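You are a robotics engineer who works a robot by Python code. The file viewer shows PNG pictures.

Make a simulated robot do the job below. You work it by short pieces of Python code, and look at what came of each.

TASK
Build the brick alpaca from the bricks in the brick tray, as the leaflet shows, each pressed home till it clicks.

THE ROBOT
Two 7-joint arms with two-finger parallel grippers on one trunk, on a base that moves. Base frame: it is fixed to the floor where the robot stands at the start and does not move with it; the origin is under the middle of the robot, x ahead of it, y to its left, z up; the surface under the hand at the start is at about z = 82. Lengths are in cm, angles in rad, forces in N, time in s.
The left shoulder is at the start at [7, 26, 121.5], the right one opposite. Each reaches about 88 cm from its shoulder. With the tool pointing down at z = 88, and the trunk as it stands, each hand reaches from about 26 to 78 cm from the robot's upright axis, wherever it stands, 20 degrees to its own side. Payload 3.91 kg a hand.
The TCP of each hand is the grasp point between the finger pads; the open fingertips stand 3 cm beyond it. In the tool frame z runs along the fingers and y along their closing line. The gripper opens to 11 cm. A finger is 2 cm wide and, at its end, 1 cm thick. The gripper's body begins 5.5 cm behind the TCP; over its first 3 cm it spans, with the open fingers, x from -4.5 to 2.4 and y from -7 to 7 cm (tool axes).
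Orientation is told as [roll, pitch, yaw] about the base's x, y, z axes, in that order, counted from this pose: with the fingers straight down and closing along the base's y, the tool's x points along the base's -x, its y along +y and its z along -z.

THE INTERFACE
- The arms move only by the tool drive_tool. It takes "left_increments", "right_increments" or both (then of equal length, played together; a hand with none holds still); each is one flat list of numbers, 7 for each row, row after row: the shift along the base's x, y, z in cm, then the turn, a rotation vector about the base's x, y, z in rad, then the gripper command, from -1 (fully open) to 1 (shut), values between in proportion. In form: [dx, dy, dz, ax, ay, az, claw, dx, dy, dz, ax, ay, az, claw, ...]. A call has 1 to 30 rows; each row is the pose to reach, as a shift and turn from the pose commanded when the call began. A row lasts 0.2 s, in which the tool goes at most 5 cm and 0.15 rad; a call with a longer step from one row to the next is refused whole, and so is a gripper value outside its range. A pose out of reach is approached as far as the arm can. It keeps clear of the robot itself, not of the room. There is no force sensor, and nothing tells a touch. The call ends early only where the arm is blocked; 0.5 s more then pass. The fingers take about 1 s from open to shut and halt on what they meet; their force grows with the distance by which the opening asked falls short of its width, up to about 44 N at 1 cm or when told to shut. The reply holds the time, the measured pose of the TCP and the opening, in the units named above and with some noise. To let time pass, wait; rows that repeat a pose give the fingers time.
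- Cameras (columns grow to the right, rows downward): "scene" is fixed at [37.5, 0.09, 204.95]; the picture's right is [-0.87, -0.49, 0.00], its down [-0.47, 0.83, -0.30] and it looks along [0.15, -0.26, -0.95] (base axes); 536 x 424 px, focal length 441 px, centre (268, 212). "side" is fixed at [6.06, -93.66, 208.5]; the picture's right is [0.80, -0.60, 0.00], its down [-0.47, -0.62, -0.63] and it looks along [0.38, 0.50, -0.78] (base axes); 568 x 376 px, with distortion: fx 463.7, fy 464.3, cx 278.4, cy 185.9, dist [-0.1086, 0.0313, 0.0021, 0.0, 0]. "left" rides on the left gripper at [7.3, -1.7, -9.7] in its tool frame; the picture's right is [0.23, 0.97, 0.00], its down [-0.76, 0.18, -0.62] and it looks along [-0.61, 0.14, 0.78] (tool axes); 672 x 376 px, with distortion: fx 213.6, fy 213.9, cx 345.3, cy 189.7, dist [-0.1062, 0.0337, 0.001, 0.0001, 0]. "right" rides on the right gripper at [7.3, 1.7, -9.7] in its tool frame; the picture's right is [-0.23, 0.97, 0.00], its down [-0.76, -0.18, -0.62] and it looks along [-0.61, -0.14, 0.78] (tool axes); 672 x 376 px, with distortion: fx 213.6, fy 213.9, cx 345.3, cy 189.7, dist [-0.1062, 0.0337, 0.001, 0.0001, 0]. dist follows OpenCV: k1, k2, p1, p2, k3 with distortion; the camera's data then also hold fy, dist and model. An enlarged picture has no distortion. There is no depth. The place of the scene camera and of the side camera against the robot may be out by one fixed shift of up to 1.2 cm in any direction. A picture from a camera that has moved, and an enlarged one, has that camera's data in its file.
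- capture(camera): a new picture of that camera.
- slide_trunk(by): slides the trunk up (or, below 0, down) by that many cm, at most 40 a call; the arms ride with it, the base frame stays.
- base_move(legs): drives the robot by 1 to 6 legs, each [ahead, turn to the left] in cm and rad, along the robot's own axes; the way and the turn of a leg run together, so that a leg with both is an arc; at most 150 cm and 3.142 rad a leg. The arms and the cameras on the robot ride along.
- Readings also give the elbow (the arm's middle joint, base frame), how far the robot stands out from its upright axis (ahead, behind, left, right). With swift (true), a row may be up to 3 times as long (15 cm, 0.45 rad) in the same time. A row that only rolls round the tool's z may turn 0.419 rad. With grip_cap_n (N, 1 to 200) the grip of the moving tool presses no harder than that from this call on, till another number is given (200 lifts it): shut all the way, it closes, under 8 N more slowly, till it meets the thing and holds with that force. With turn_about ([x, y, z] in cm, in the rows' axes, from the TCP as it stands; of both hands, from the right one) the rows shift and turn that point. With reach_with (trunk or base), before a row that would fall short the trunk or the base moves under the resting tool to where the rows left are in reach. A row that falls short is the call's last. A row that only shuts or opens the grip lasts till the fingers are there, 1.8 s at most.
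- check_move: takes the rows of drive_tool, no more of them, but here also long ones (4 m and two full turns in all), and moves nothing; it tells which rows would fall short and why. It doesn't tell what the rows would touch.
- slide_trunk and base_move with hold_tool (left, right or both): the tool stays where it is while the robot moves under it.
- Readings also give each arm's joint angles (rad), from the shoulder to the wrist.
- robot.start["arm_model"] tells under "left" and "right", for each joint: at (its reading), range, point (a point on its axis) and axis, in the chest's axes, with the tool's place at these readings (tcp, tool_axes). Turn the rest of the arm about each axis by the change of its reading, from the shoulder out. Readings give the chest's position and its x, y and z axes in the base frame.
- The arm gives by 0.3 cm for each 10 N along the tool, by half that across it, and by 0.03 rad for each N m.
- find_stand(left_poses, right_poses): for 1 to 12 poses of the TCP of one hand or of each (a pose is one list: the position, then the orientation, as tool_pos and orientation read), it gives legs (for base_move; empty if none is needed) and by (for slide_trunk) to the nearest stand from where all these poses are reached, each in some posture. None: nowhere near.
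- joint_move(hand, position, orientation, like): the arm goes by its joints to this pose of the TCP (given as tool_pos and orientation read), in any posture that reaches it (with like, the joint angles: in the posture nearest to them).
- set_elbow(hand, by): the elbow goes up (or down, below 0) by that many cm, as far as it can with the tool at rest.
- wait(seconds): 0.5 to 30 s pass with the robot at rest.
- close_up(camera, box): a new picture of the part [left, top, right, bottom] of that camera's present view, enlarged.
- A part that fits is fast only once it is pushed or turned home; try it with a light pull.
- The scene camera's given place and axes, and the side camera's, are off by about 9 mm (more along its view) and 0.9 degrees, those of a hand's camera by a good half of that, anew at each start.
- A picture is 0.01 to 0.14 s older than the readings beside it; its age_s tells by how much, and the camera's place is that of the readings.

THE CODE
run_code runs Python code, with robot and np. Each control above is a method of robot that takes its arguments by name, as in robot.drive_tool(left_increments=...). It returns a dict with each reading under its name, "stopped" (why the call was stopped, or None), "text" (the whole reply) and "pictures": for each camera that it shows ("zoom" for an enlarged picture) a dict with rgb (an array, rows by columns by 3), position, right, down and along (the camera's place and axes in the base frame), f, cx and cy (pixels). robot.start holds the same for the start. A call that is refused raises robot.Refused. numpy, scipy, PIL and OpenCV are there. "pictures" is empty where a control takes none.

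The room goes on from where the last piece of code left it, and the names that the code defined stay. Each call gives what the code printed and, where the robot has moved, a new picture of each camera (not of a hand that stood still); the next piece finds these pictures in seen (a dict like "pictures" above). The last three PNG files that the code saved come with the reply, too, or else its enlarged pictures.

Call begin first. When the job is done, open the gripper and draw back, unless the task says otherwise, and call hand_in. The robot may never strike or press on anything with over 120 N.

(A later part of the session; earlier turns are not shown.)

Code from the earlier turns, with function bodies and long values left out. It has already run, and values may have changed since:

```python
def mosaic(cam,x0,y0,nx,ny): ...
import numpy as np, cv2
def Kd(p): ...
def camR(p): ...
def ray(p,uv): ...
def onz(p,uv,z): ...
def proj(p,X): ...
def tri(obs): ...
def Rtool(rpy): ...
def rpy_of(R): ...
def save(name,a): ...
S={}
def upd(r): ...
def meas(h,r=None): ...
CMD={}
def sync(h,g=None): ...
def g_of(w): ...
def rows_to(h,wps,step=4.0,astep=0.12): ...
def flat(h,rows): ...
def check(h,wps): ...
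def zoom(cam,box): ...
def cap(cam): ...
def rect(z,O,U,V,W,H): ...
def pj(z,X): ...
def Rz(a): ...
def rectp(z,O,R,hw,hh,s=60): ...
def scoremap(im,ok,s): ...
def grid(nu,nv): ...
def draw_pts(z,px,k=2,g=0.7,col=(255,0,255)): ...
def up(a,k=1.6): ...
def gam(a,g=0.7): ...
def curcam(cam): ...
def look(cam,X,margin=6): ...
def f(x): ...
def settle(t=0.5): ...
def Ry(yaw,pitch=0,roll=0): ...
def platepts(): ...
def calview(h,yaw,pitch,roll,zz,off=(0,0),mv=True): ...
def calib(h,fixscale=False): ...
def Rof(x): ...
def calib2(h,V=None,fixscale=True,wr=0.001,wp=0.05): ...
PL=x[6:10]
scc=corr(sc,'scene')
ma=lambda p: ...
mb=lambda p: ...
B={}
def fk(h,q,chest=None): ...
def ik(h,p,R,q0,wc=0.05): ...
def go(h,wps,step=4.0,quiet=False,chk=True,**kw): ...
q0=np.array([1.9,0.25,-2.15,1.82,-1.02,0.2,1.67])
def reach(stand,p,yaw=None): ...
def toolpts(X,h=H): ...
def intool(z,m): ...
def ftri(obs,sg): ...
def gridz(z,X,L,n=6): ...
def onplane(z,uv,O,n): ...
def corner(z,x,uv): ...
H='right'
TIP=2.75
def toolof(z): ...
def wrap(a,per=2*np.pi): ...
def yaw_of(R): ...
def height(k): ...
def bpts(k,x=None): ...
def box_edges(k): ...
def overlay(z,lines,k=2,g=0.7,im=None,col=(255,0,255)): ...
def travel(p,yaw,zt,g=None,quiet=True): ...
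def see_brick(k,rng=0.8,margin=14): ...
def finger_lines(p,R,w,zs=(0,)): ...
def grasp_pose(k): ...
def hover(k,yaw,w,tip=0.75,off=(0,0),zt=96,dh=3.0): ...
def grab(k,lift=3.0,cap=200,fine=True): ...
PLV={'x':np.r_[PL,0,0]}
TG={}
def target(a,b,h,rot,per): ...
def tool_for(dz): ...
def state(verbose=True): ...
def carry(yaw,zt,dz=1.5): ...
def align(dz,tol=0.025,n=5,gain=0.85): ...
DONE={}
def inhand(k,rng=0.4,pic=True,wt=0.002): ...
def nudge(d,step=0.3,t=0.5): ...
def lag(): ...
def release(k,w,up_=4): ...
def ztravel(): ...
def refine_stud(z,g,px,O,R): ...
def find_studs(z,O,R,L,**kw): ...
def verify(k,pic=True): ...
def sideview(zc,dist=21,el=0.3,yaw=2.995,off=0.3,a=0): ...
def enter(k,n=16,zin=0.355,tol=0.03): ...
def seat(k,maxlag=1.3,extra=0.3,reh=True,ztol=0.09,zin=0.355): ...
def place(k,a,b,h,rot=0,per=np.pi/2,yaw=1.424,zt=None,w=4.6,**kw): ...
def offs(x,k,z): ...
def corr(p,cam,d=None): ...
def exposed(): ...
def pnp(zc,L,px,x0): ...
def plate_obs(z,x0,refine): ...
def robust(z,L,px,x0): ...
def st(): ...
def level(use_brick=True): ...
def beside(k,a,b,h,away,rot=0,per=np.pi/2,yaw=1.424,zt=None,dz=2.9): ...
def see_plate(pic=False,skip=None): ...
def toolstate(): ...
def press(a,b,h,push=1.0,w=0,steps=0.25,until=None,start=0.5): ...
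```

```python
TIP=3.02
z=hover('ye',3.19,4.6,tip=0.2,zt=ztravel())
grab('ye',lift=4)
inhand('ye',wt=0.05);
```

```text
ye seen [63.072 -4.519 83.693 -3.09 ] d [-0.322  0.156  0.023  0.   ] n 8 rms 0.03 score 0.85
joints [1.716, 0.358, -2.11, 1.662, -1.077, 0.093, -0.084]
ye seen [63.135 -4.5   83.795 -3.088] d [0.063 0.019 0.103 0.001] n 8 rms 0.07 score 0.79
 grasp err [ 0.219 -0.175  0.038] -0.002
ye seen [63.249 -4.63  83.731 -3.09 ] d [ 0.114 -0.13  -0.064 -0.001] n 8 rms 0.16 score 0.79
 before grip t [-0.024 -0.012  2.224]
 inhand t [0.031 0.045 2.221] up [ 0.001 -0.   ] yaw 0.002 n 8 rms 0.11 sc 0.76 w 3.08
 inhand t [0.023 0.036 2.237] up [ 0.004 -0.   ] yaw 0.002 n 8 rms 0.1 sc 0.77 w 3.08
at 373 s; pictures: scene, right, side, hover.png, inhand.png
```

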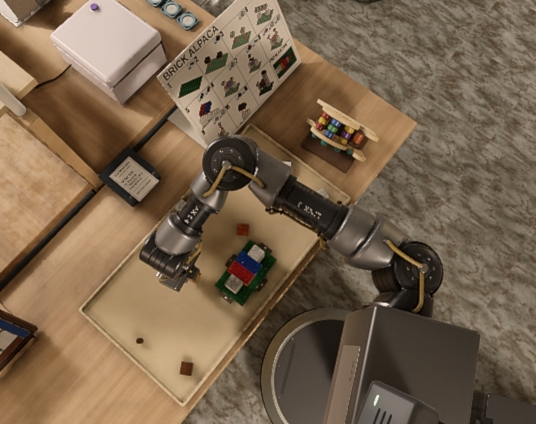

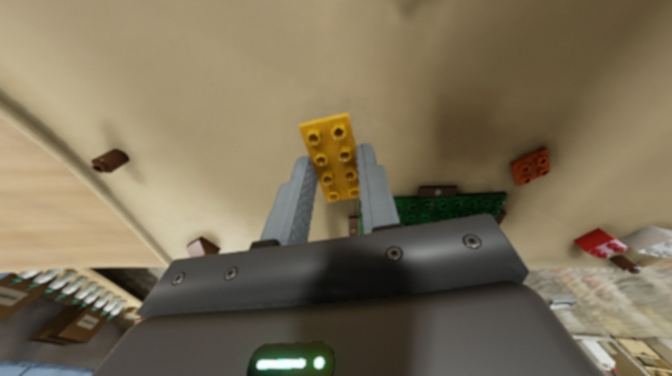

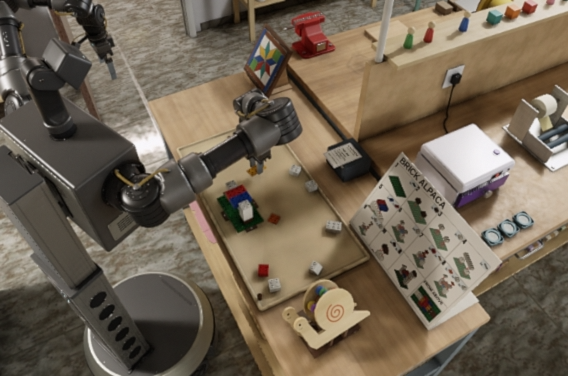

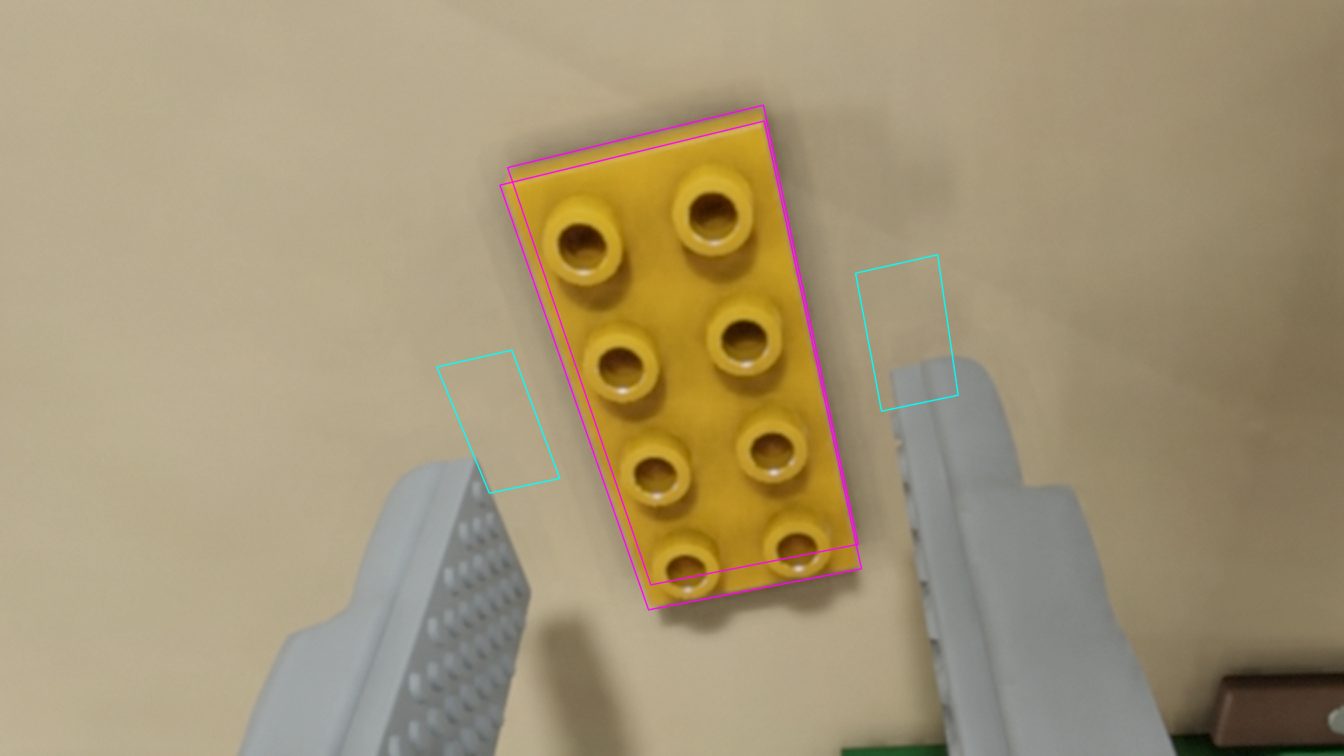

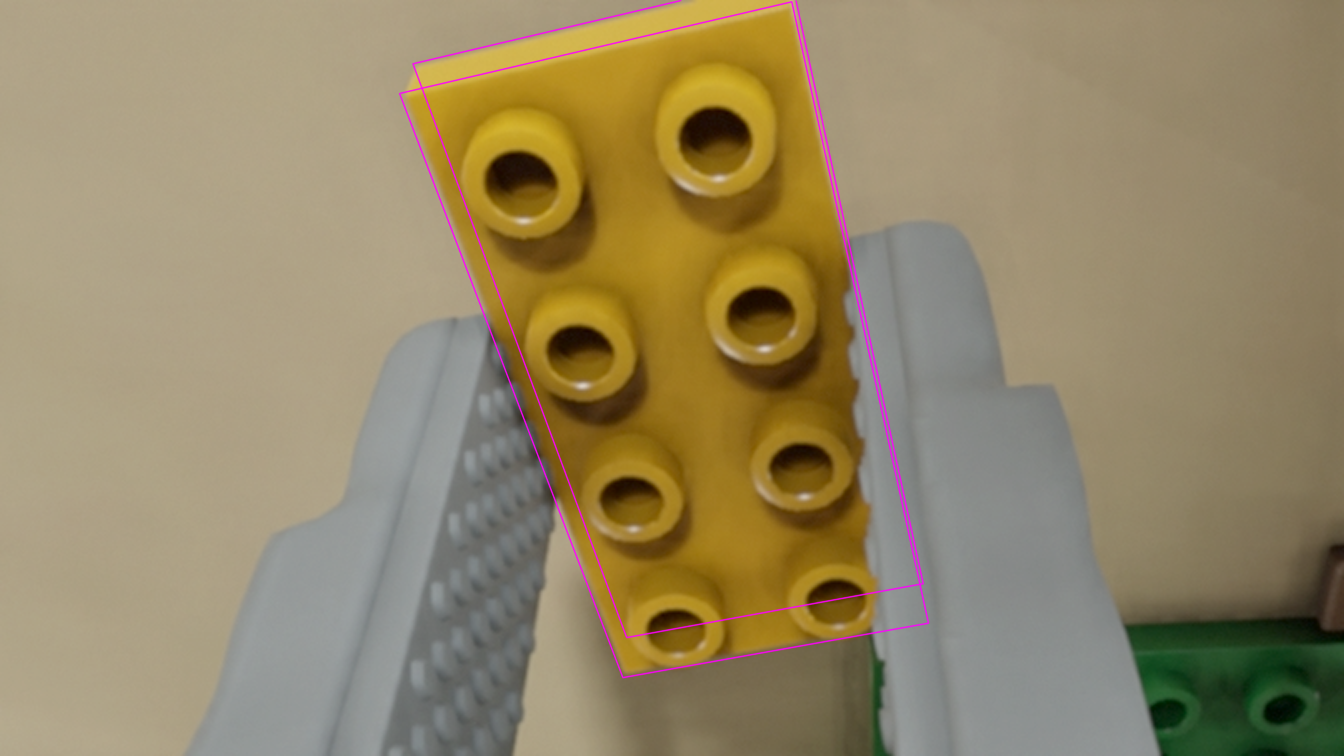

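```python
target(0,0,8.32,0,np.pi)
carry(1.424,ztravel());inhand('ye',pic=False)
align(0.7,tol=0.08,n=2,gain=0.7)
enter('ye',zin=0.345)
nudge([0,0,-0.25]);inhand('ye',pic=False);st()
nudge([0,0,-0.2]);inhand('ye',pic=False);st();see_plate(True);
```

```text
inhand t [0.029 0.034 2.214] up [0.002 0.   ] yaw 0.003 n 8 rms 0.24 sc 0.92 w 3.08
 brick-target mm [-0.696 -0.69  14.283] yaw 1 tooltilt [ 1. 10.] | n 19+5 rms 0.16 | read-cmd mm [ 1.401  0.539 -0.608]
 brick-target mm [-0.15   0.417  7.007] yaw 2 tooltilt [ 0. 10.] | n 18+6 rms 0.16 | read-cmd mm [ 0.549  0.903 -0.275]
 brick-target mm [-0.18   0.438  7.073] yaw 1 tooltilt [-0. 11.] | n 15+6 rms 0.13 | read-cmd mm [ 0.549  0.903 -0.275]
 brick-target mm [-0.063  0.412  4.844] yaw 2 tooltilt [ 0. 10.] | n 14+6 rms 0.12 | read-cmd mm [ 1.129  1.166 -0.522]
 brick-target mm [-0.042  0.301  4.878] yaw 2 tooltilt [ 0. 10.] | n 16+7 rms 0.15 | read-cmd mm [ 0.933  1.112 -0.116]
 brick-target mm [-0.044  0.08   3.708] yaw -0 tooltilt [ 0. 10.] | n 15+8 rms 0.15 | read-cmd mm [ 0.607  3.148 -0.623]
 brick-target mm [0.004 0.036 3.651] yaw -0 tooltilt [ 1. 10.] | n 17+9 rms 0.19 | read-cmd mm [0.567 3.084 0.38 ]
 brick-target mm [-0.028  0.066  3.267] yaw 1 tooltilt [ 0. 11.] | n 16+8 rms 0.15 | read-cmd mm [0.806 3.287 1.058]
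 inhand t [0.029 0.035 2.214] up [0.002 0.   ] yaw 0.003 n 8 rms 0.22 sc 0.91 w 3.08
 brick-target mm [-0.022  0.049  3.029] yaw -0 tooltilt [ 1. 12.] | n 15+8 rms 0.15 | read-cmd mm [0.342 1.535 1.978]
 inhand t [0.03  0.035 2.213] up [0.002 0.   ] yaw 0.003 n 8 rms 0.21 sc 0.91 w 3.08
 brick-target mm [-0.008  0.095  2.927] yaw 0 tooltilt [ 1. 13.] | n 17+9 rms 0.19 | read-cmd mm [0.286 1.596 3.784]
at 386 s; pictures: scene, right, side, plate.png
```

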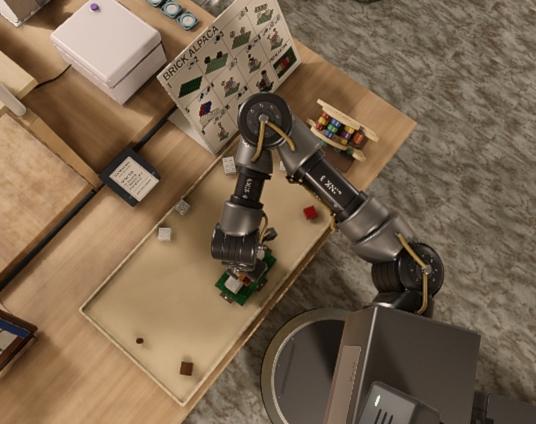

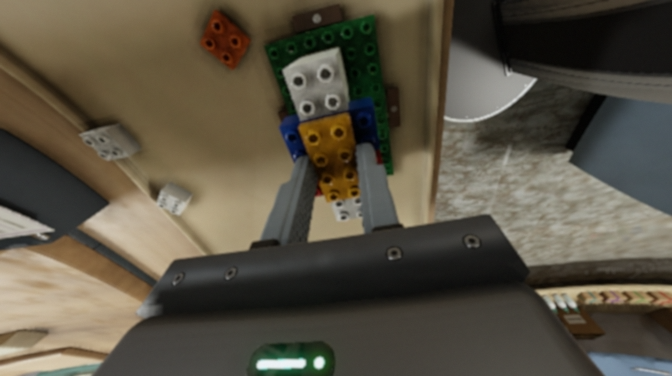

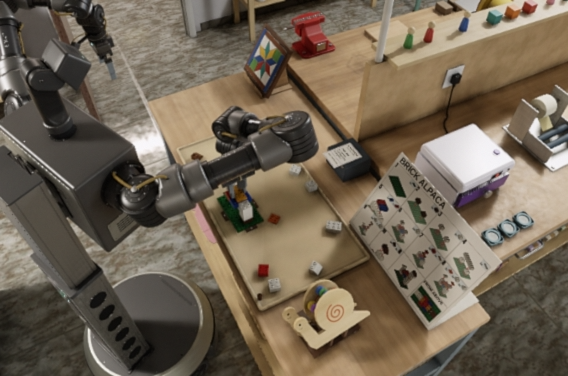

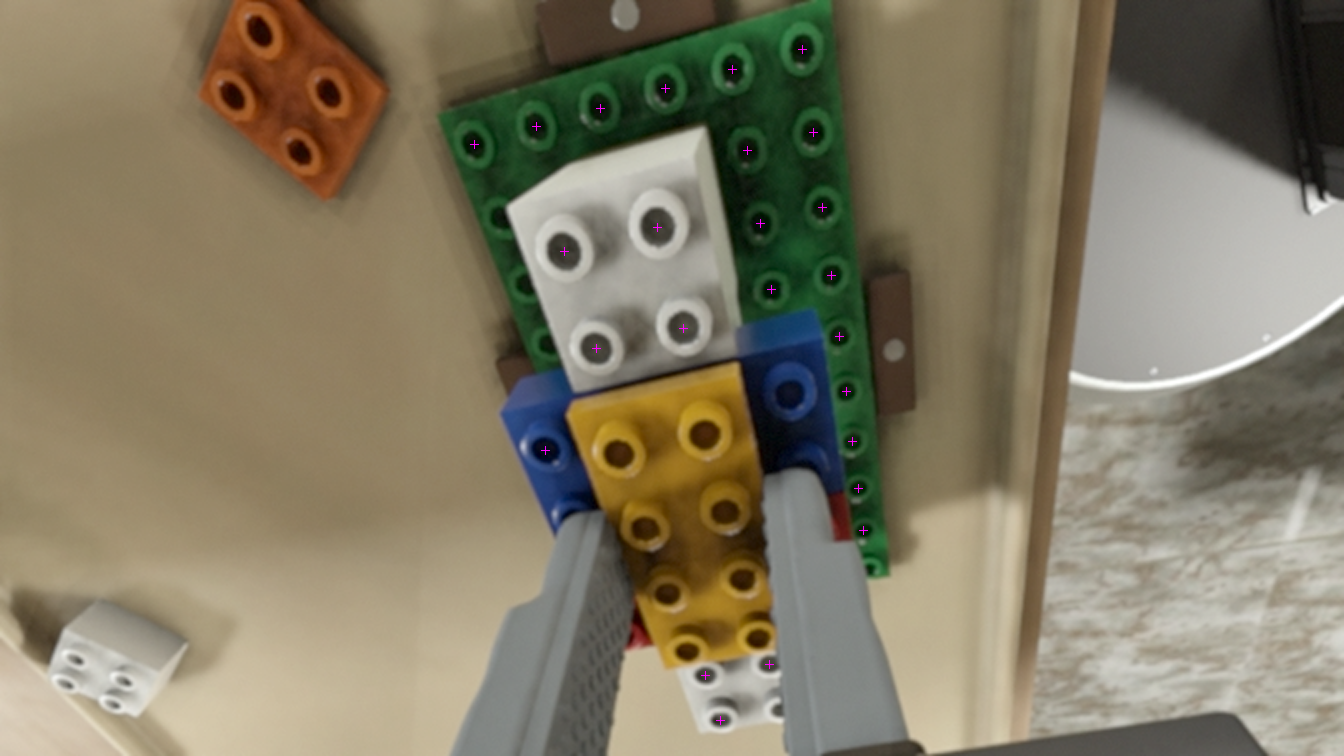

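```python
nudge([0,0,-0.35]);st()
nudge([0,0,max(lag()-0.08,0)])
go(H,dict(g=g_of(4.2)),quiet=True);settle(0.5)
go(H,[dict(p=CMD[H]['p']+[0,0,3],step=0.7)],quiet=True);settle(0.5)
DONE['ye']=(TG['p'].copy(),0);verify('ye');del DONE['ye']
```

```text
brick-target mm [0.011 0.083 1.579] yaw 0 tooltilt [ 1. 10.] | n 14+8 rms 0.13 | read-cmd mm [-1.026  2.278  7.228]
VERIFY ye free mm [-0.099  0.13   1.953] yaw 0 n 8 rms 0.17
   height only mm [1.702] rms 0.3
at 391 s; pictures: scene, right, side, verify.png
```

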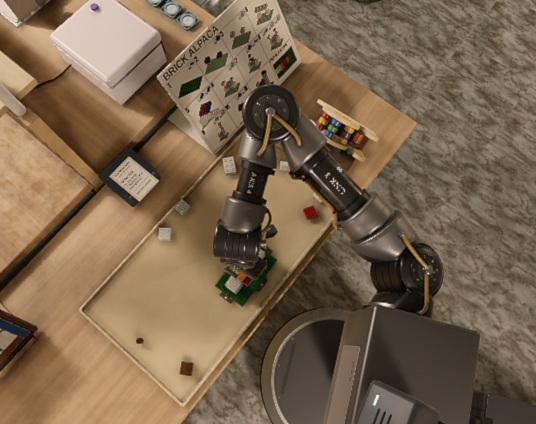

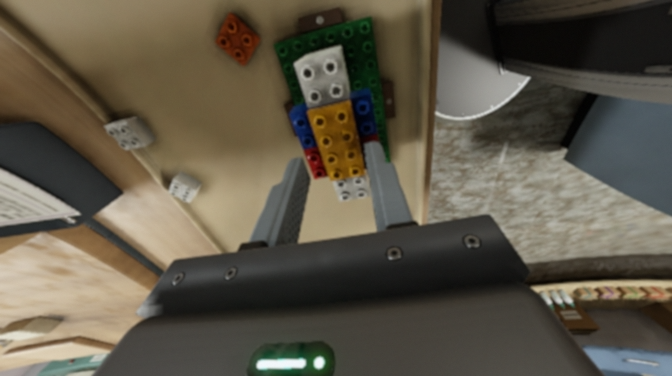

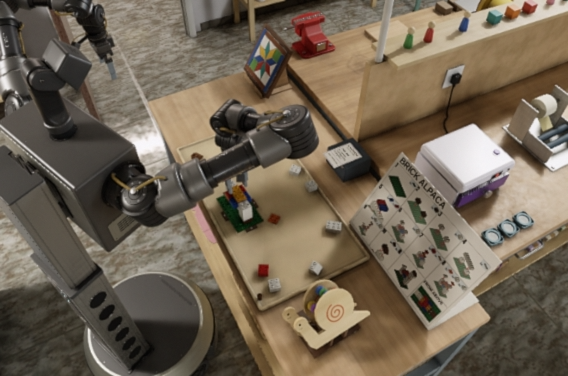

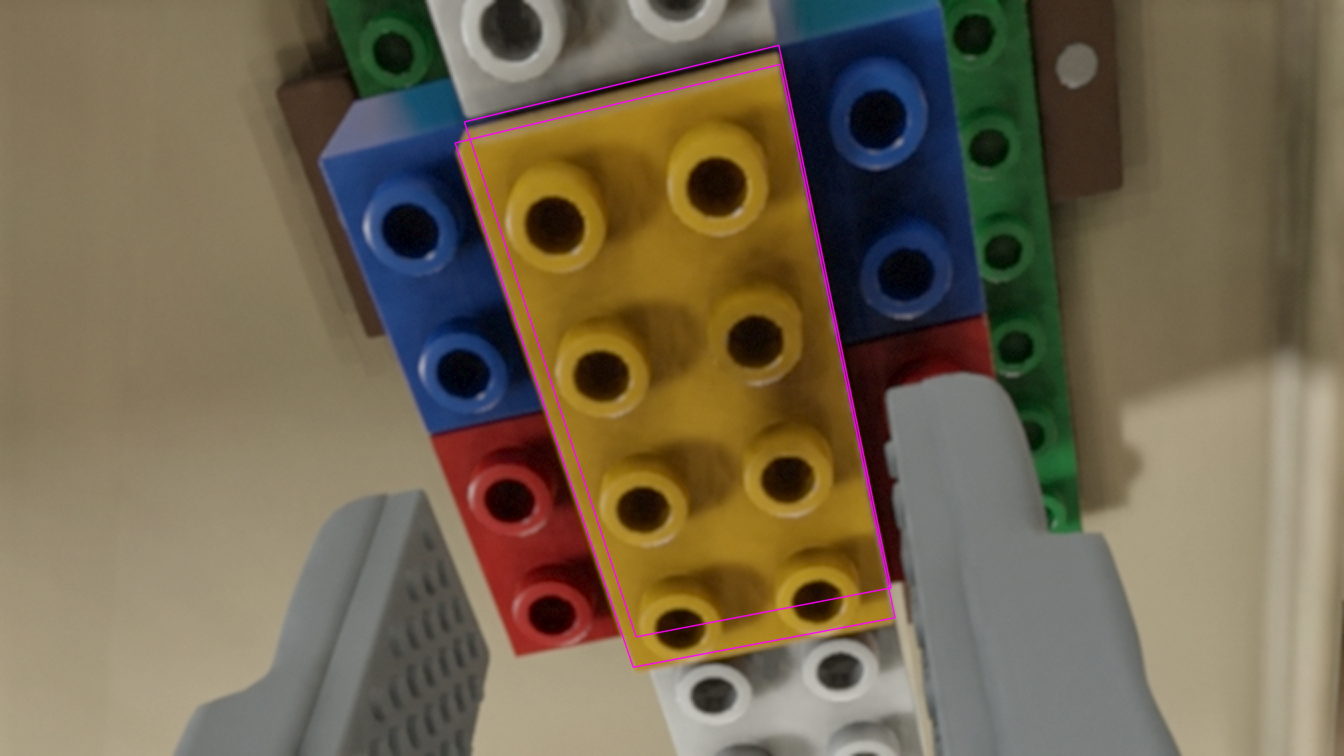

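```python
press(0,0,8.32,push=1.15)
DONE['ye']=(TG['p'].copy(),0);go(H,dict(g=g_of(5)),quiet=True);settle();verify('ye')
```

```text
tip in model [-0.038 -0.112 10.468] lag mm -2.1 n 19+10
 tip in model [ 0.048 -0.052  9.394] lag mm -0.4 n 20+10
 tip in model [0.007 0.031 8.778] lag mm -0.9 n 19+10
 tip in model [-0.05  -0.055  8.542] lag mm -2.3 n 20+10
 tip in model [-0.052 -0.073  8.492] lag mm 1.6 n 21+11
 tip in model [-0.05  -0.07   8.486] lag mm 4.1 n 18+11
 tip in model [-0.048 -0.073  8.437] lag mm 6.1 n 20+11
 tip in model [-0.052 -0.077  8.301] lag mm 5.7 n 19+11
 tip in model [-0.054 -0.078  8.302] lag mm 8.2 n 20+11
 tip in model [-0.052 -0.077  8.295] lag mm 10.6 n 19+11
 tip in model [-0.05  -0.077  8.294] lag mm 13.1 n 20+11
VERIFY ye free mm [-0.106  0.119  0.072] yaw 1 n 8 rms 0.08
   height only mm [-0.223] rms 0.23
at 408 s; pictures: scene, right, side, verify.png
```

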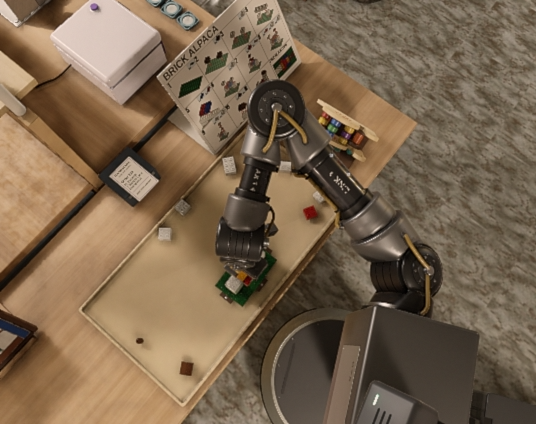

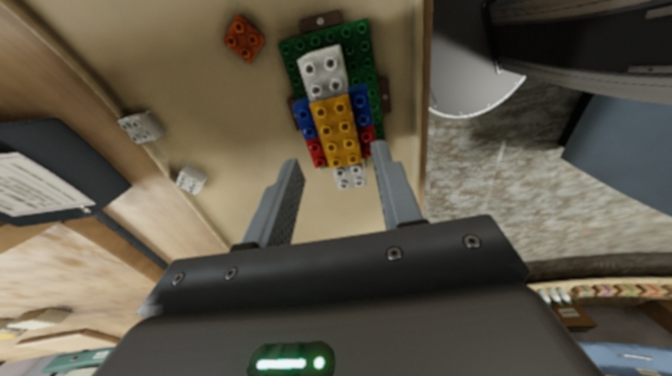

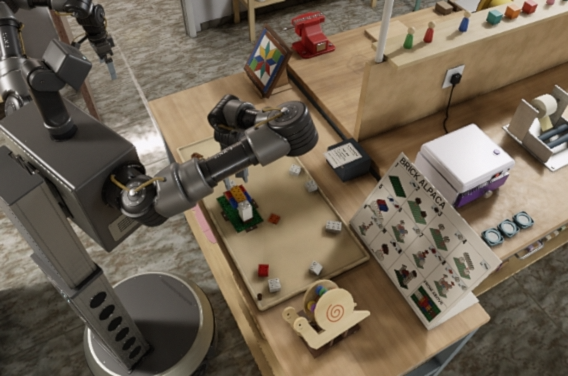

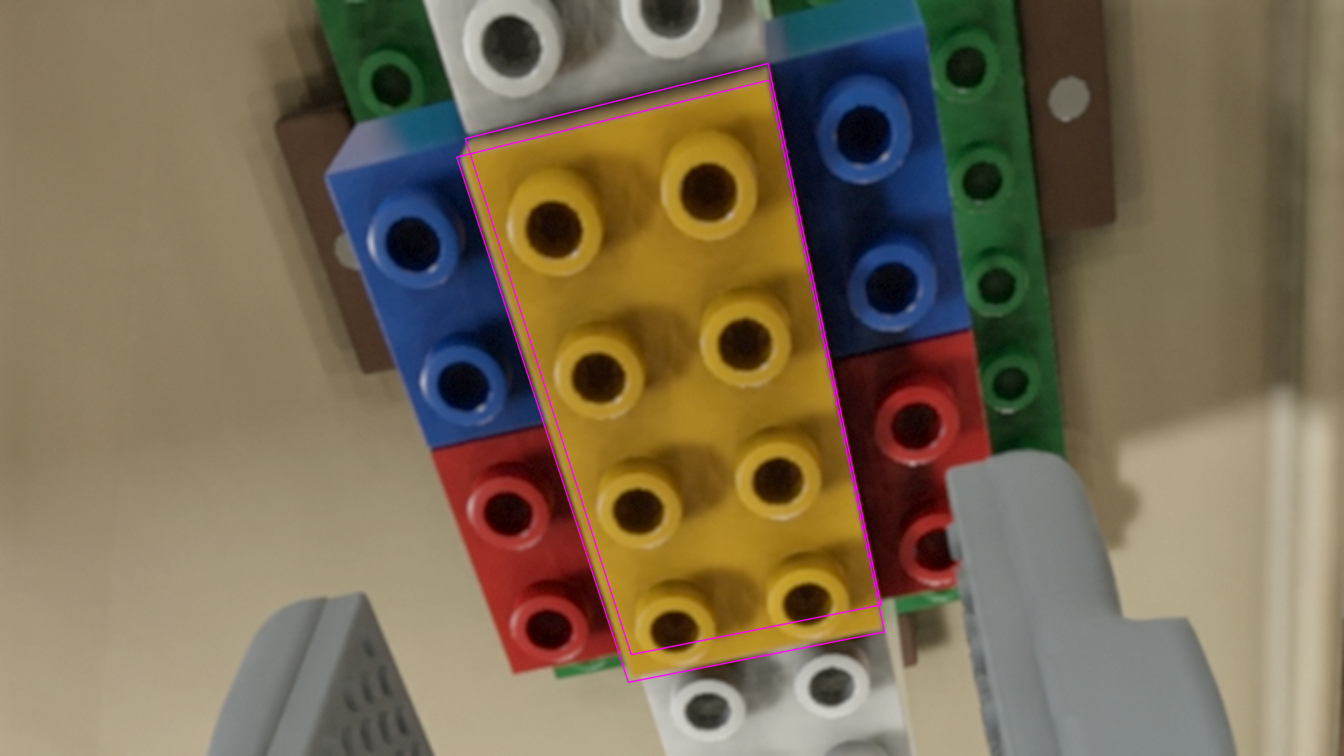

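```python
z=hover('r22',0.882,4.4,tip=0.5,zt=ztravel())
grab('r22',lift=4)
place('r22',0,0,10.24,zin=0.345)
```

```text
Traceback (most recent call last):
  File "code57", line 2, in <module>
    z=hover('r22',0.882,4.4,tip=0.5,zt=ztravel())
RuntimeError: not moved: right hand would fall short: row 3, 4, 5, 6, 7, 8, 9, 10, 11, 12 (row 3: joint 3, 4 at its end (1 is at the shoulder); short by 1.6 cm and 0.035 rad; another posture of the arm reaches the last pose; with reach_with the robot looks for a place from which the rows are in reach)
at 408 s; pictures: scene, side
```

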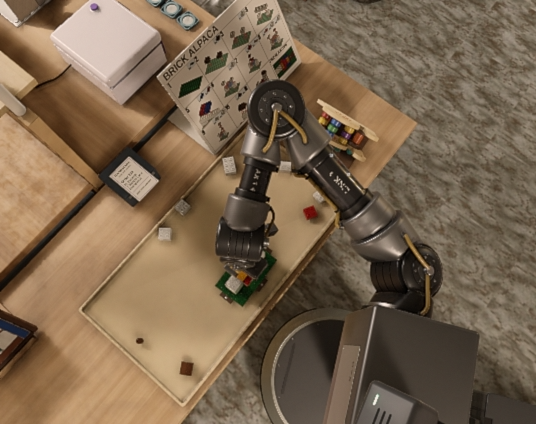

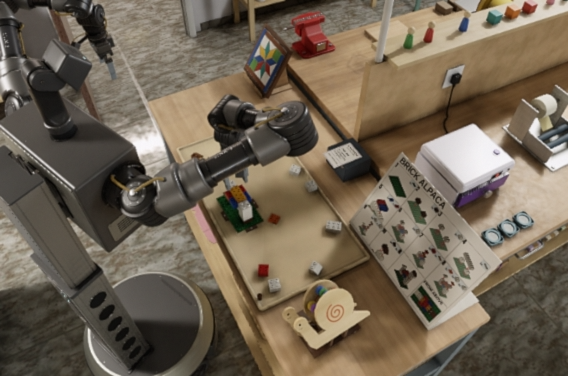

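```python
c0=np.array([0,0,121.5])
def reach2(stand,p):
    x,y,th,dz=stand
    pl=Rz(-th)@(np.array(p)-[x,y,dz]);pl=pl+np.array(S['r']['chest position'])-c0
    az=np.arctan2(pl[1]+26,pl[0]-14)
    return ik('right',pl,Ry(az+1.4),q0)
rem=[k for k in B if k not in DONE]
for dz in [0,8,14,20]:
    for zz in [86,100,108]:
        out=[]
        for k in rem+['plate']:
            p=np.r_[(PL if k=='plate' else B[k]['x'])[:2],zz]
            q,e,m=reach2((7,0,0.253,dz),p);out.append(f"{k}:{'X' if e>0.1 else ''}{m:.2f}")
        print(dz,zz,' '.join(out))
```

```text
0 86 w23:0.29 wB:0.20 r22:0.08 wC:0.32 or:0.31 wG:0.33 wS:0.20 bS:0.23 eA:0.07 eB:0.13 plate:0.28
0 100 w23:0.17 wB:X0.00 r22:X0.00 wC:0.27 or:0.24 wG:0.29 wS:X0.00 bS:0.25 eA:X0.00 eB:0.16 plate:0.12
0 108 w23:0.11 wB:X0.00 r22:X0.00 wC:0.21 or:0.20 wG:0.23 wS:X0.00 bS:0.27 eA:X0.00 eB:0.14 plate:0.14
8 86 w23:0.37 wB:0.37 r22:0.28 wC:0.36 or:0.36 wG:0.34 wS:0.43 bS:0.23 eA:0.26 eB:0.04 plate:0.36
8 100 w23:0.23 wB:0.10 r22:X0.00 wC:0.30 or:0.27 wG:0.31 wS:0.03 bS:0.24 eA:0.00 eB:0.16 plate:0.18
8 108 w23:0.17 wB:X0.00 r22:X0.00 wC:0.27 or:0.24 wG:0.29 wS:X0.00 bS:0.25 eA:X0.00 eB:0.16 plate:0.12
14 86 w23:0.43 wB:0.52 r22:0.44 wC:0.39 or:0.48 wG:0.40 wS:0.57 bS:0.22 eA:0.42 eB:X0.00 plate:0.38
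14 100 w23:0.29 wB:0.20 r22:0.08 wC:0.32 or:0.31 wG:0.33 wS:0.20 bS:0.23 eA:0.07 eB:0.13 plate:0.28
14 108 w23:0.21 wB:X0.00 r22:X0.00 wC:0.29 or:0.26 wG:0.31 wS:0.00 bS:0.24 eA:X0.00 eB:0.16 plate:0.16
20 86 w23:0.43 wB:0.69 r22:0.62 wC:0.37 or:0.60 wG:0.00 wS:0.67 bS:0.18 eA:0.59 eB:X0.00 plate:0.48
20 100 w23:0.35 wB:0.32 r22:0.23 wC:0.35 or:0.34 wG:0.34 wS:0.36 bS:0.23 eA:0.21 eB:0.06 plate:0.35
20 108 w23:0.27 wB:0.16 r22:0.04 wC:0.31 or:0.29 wG:0.32 wS:0.14 bS:0.23 eA:0.04 eB:0.14 plate:0.24
at 408 s; pictures: none, as the robot has not moved
```

```python
def trunk(by):
    upd(robot.slide_trunk(by=by));settle(0.7)
    g=CMD[H]['g'];sync(H,g);sync('left');CMD[H]['R']=CMD[H]['R'];print(CMD[H]['p'],rpy_of(CMD[H]['R']),S['r']['chest position'])
trunk(12)
def via(yaw,z=95,g=None):
    travel(np.array([58,-29,z]),yaw,max(ztravel(),CMD[H]['p'][2]) if np.linalg.norm(CMD[H]['p'][:2]-PL[:2])<12 else z,g=g)
via(1.1)
z=hover('r22',0.882,4.4,tip=0.5,zt=93)
grab('r22',lift=4)
via(1.2)
place('r22',0,0,10.24,zin=0.345)
```

```text
[ 50.44 -12.94 110.92] [-0.005  0.001  1.449] [7.0, 0.04, 134.48]
r22 seen [ 43.117 -36.431  84.999  -2.255] d [-0.056  0.078  0.049  0.004] n 4 rms 0.11 score 0.95
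joints [1.354, 1.33, -2.204, 2.208, -0.862, -0.503, 1.642]
r22 seen [ 43.15  -36.473  85.045  -2.257] d [ 0.032 -0.042  0.047 -0.002] n 4 rms 0.32 score 0.91
 grasp err [ 0.117 -0.195 -0.229] -0.002
r22 seen [ 43.188 -36.359  85.06   -2.257] d [ 0.038  0.114  0.014 -0.   ] n 4 rms 0.38 score 0.92
 before grip t [ 0.009 -0.023  1.226]
 inhand t [-0.015  0.031  1.214] up [ 0.005 -0.   ] yaw 0.01 n 4 rms 0.51 sc 0.94 w 3.0
 inhand t [-0.019  0.032  1.229] up [0.002 0.   ] yaw 0.01 n 4 rms 0.25 sc 0.9 w 3.0
 brick-target mm [ 1.686  1.916 16.899] yaw -0 tooltilt [ 0. -2.] | n 17+12 rms 0.15 | read-cmd mm [-2.186  2.041  1.63 ]
 brick-target mm [ 1.025 -0.125  7.488] yaw -1 tooltilt [ 0. -1.] | n 16+10 rms 0.16 | read-cmd mm [-0.587  0.692  1.843]
 brick-target mm [0.563 0.408 6.29 ] yaw -1 tooltilt [ 0. -1.] | n 18+12 rms 0.21 | read-cmd mm [-1.742  2.327  1.843]
 brick-target mm [0.578 0.454 6.284] yaw -1 tooltilt [ 0. -1.] | n 17+11 rms 0.16 | read-cmd mm [-1.742  2.327  1.843]
 brick-target mm [0.681 0.433 5.144] yaw -0 tooltilt [ 1. -1.] | n 18+12 rms 0.18 | read-cmd mm [-1.562  3.861  2.487]
 brick-target mm [ 0.039 -0.338  4.919] yaw -2 tooltilt [ 1. -1.] | n 14+12 rms 0.16 | read-cmd mm [-1.252  2.998  3.006]
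 brick-target mm [ 0.01  -0.325  5.005] yaw -1 tooltilt [ 1. -1.] | n 15+12 rms 0.19 | read-cmd mm [-1.095  2.953  3.308]
 brick-target mm [-0.451  0.407  3.832] yaw -1 tooltilt [ 1. -2.] | n 17+12 rms 0.16 | read-cmd mm [-1.035  0.562  2.21 ]
 brick-target mm [0.702 0.009 3.794] yaw -2 tooltilt [ 2. -1.] | n 18+13 rms 0.21 | read-cmd mm [-1.564  1.352  2.565]
 brick-target mm [-0.159 -0.085  3.762] yaw -1 tooltilt [ 1. -1.] | n 15+11 rms 0.19 | read-cmd mm [-1.734  2.376  2.393]
 brick-target mm [0.073 0.014 3.069] yaw -1 tooltilt [ 1. -1.] | n 16+12 rms 0.18 | read-cmd mm [-1.208  2.455  3.778]
 inhand t [-0.017  0.033  1.225] up [0.002 0.   ] yaw 0.009 n 4 rms 0.25 sc 0.91 w 3.0
 brick-target mm [0.075 0.027 2.839] yaw 0 tooltilt [ 1. -0.] | n 16+13 rms 0.20 | read-cmd mm [-1.223  2.502  5.956]
 inhand t [-0.017  0.033  1.225] up [0.003 0.   ] yaw 0.009 n 4 rms 0.28 sc 0.9 w 3.0
 brick-target mm [0.078 0.021 0.193] yaw 0 tooltilt [ 1. -1.] | n 14+9 rms 0.14 | read-cmd mm [-1.837  1.947  4.556]
 brick-target mm [ 0.102  0.108 -0.249] yaw 1 tooltilt [1. 3.] | n 18+11 rms 0.16 | read-cmd mm [-1.951  1.761  7.714]
VERIFY r22 free mm [-0.03   0.035 -0.236] yaw 0 n 4 rms 0.02
   height only mm [-0.31] rms 0.09
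at 445 s; pictures: scene, right, left, side, hover.png, inhand.png, verify.png
```

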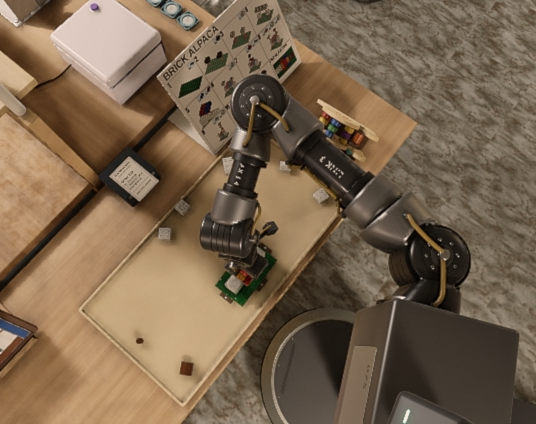

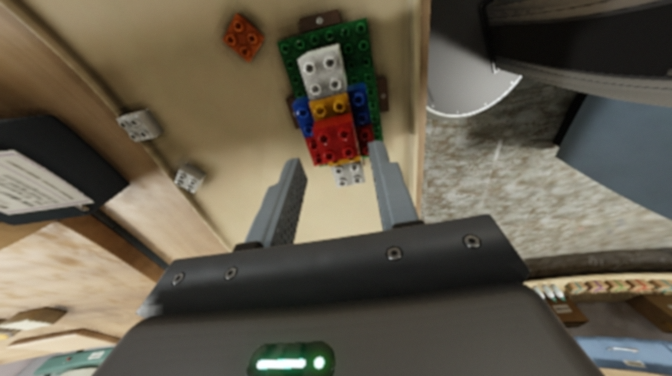

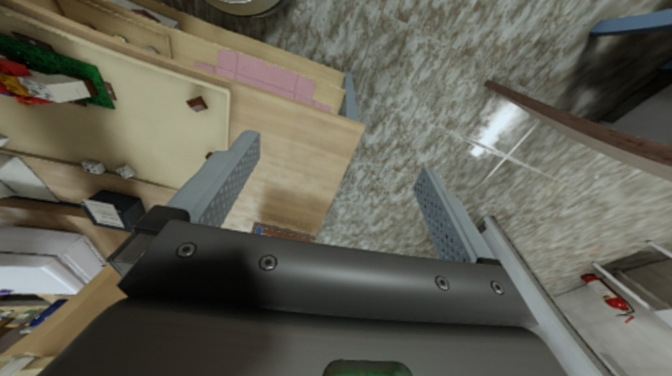

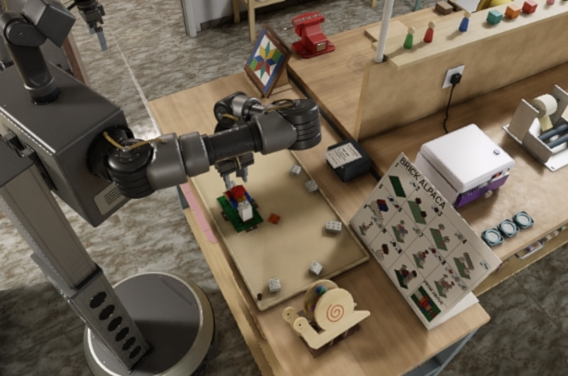

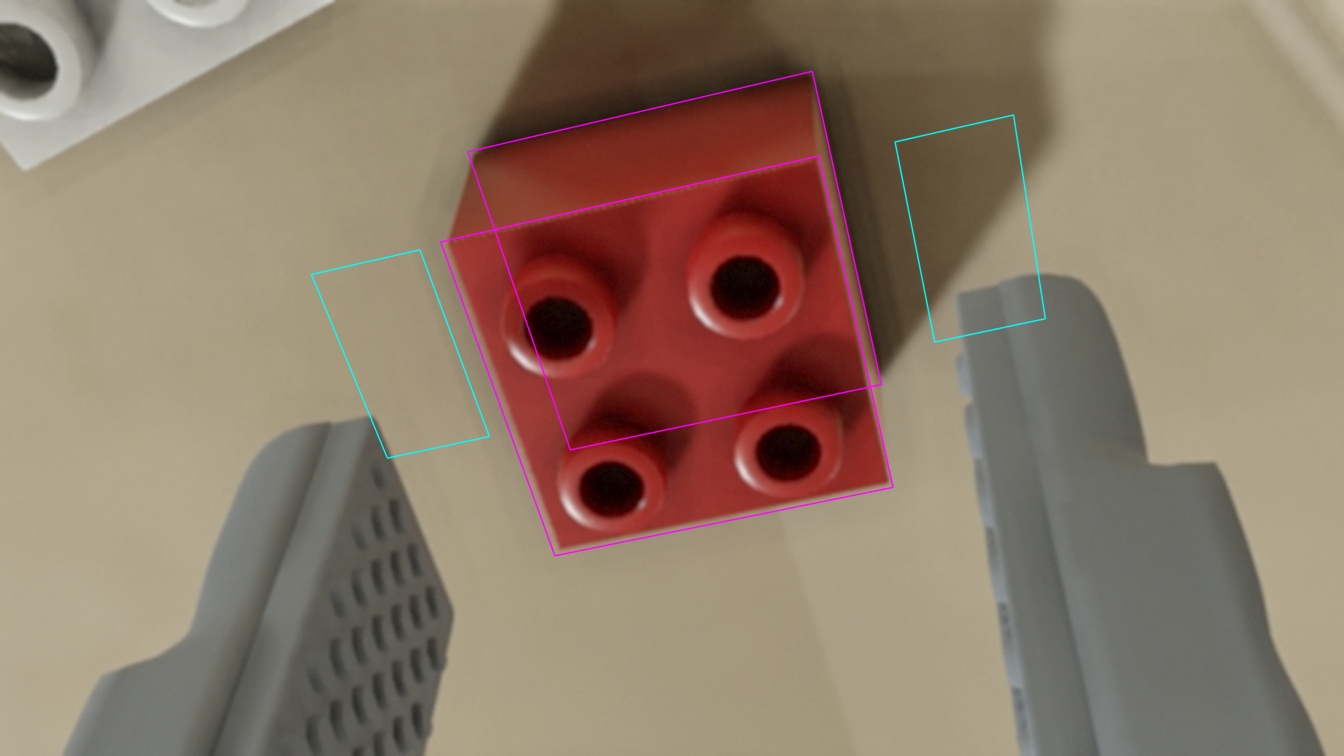

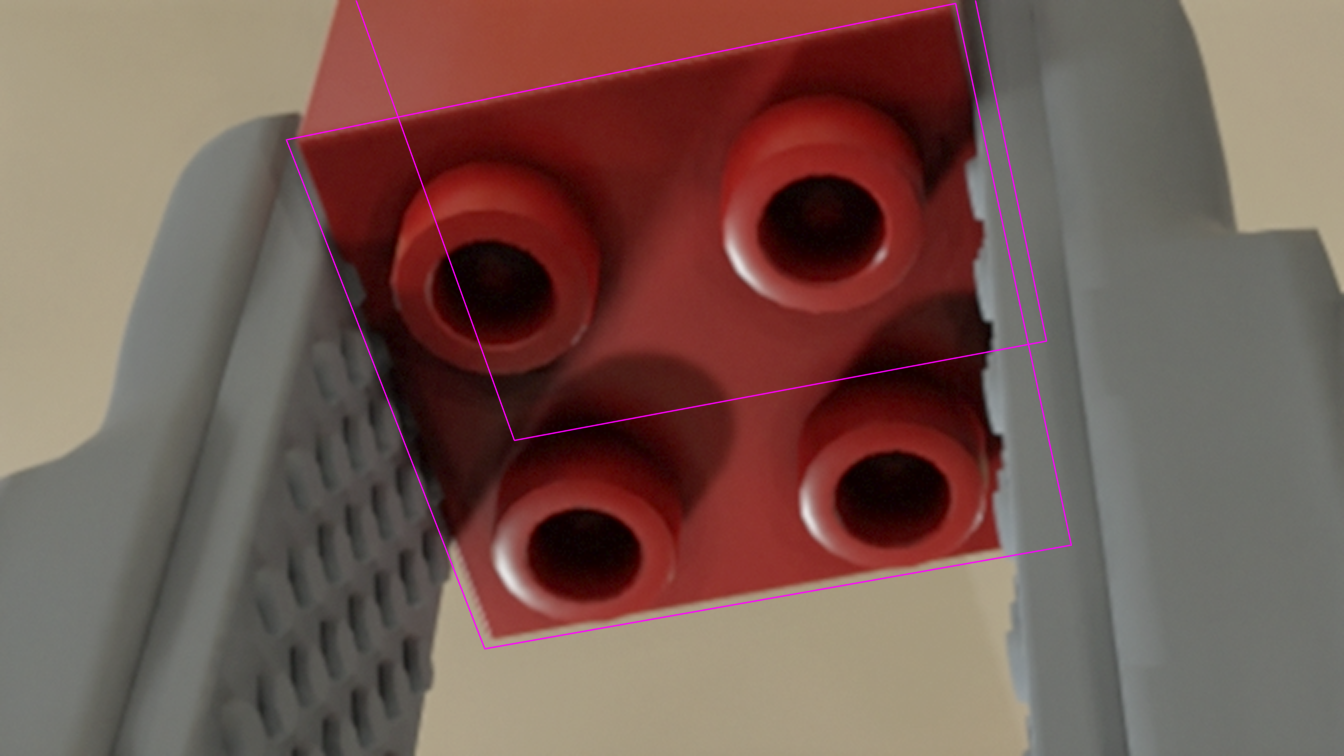

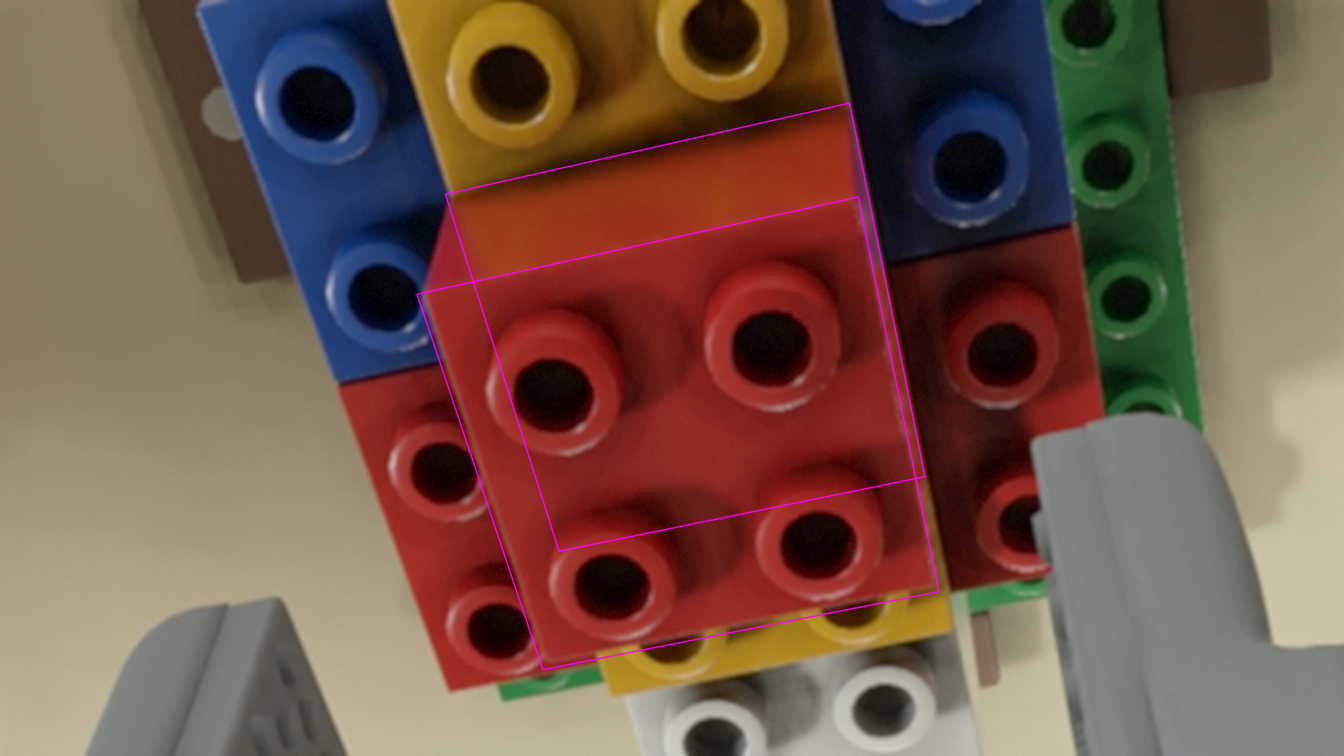

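```python
CMD[H]['p']=CMD[H]['p']+[-0.15,0.05,0.22]
z1=corr(zoom('scene',[290,85,400,180]),'scene');z2=corr(zoom('side',[270,270,380,360]),'side')
save('a.png',np.hstack([up(z1['rgb'],1.4),np.pad(up(z2['rgb'],1.4),((0,594-526),(0,0),(0,0)))[:594]]) if False else up(z1['rgb'],1.5));save('b.png',up(z2['rgb'],1.5))
for zz in (82,90,97): print(zz,onz(scc,[(301,146),(345,173),(308,120),(312,127),(345,150),(366,156)],zz)[:,:2].round(1).tolist())
```

```text
82 [[55.3, -54.2], [39.8, -52.9], [57.6, -63.0], [55.4, -61.5], [43.1, -59.6], [36.8, -60.9]]
90 [[54.1, -50.6], [39.6, -49.4], [56.2, -58.8], [54.1, -57.4], [42.7, -55.6], [36.8, -56.9]]
97 [[53.0, -47.5], [39.4, -46.4], [55.0, -55.2], [53.1, -53.8], [42.3, -52.2], [36.8, -53.4]]
at 445 s; pictures: a.png, b.png
```

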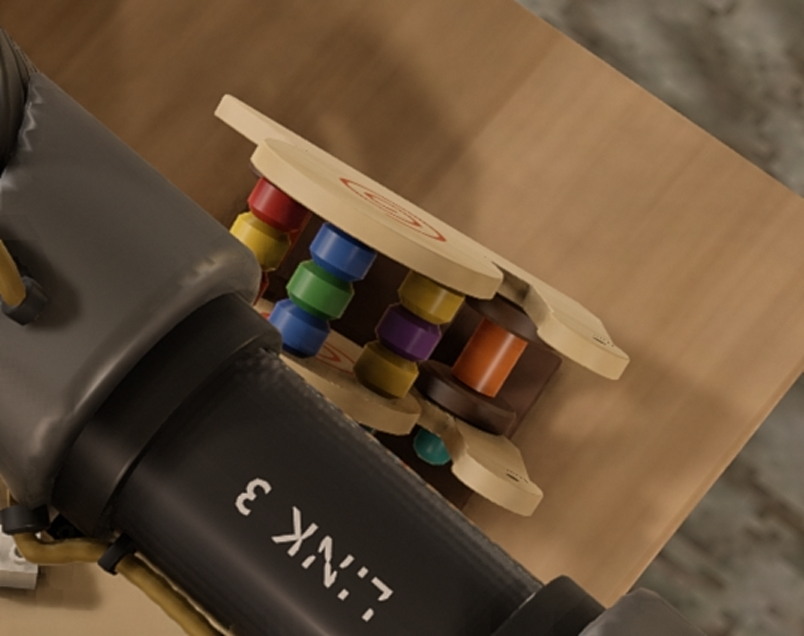

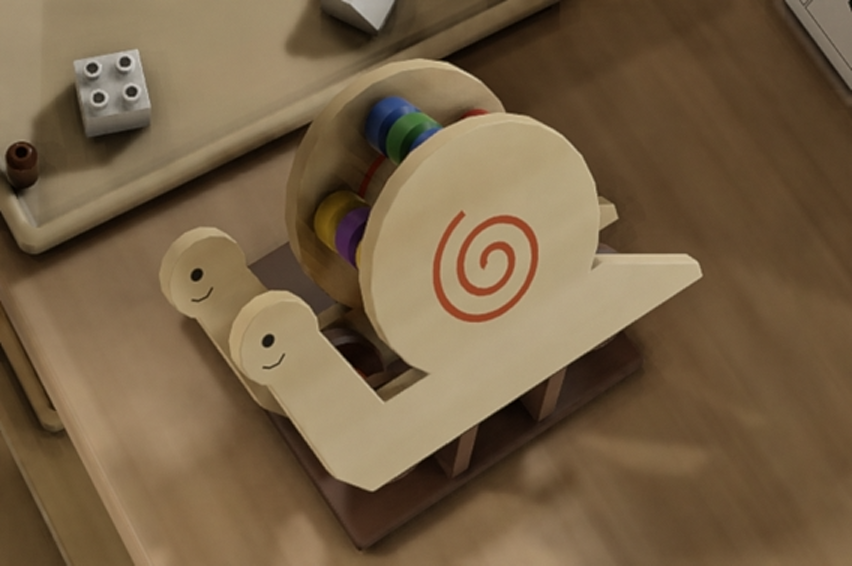

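```python
via(4.26,z=98);settle(0.7)
za=look(H,np.array([[35,-54,84],[58,-55,84],[35,-54,100],[58,-55,100]]),4)
travel(np.array([46,-34,98]),4.26,98);settle(0.7)
zb=look(H,np.array([[35,-54,84],[58,-55,84],[35,-54,100],[58,-55,100]]),4)
save('a.png',up(za['rgb'],1.5));save('b.png',up(zb['rgb'],1.5))
zs=corr(zoom('scene',[290,85,400,180]),'scene');save('c.png',up(zs['rgb'],1.5))
```

```text
at 454 s; pictures: scene, right, side, a.png, b.png, c.png
```

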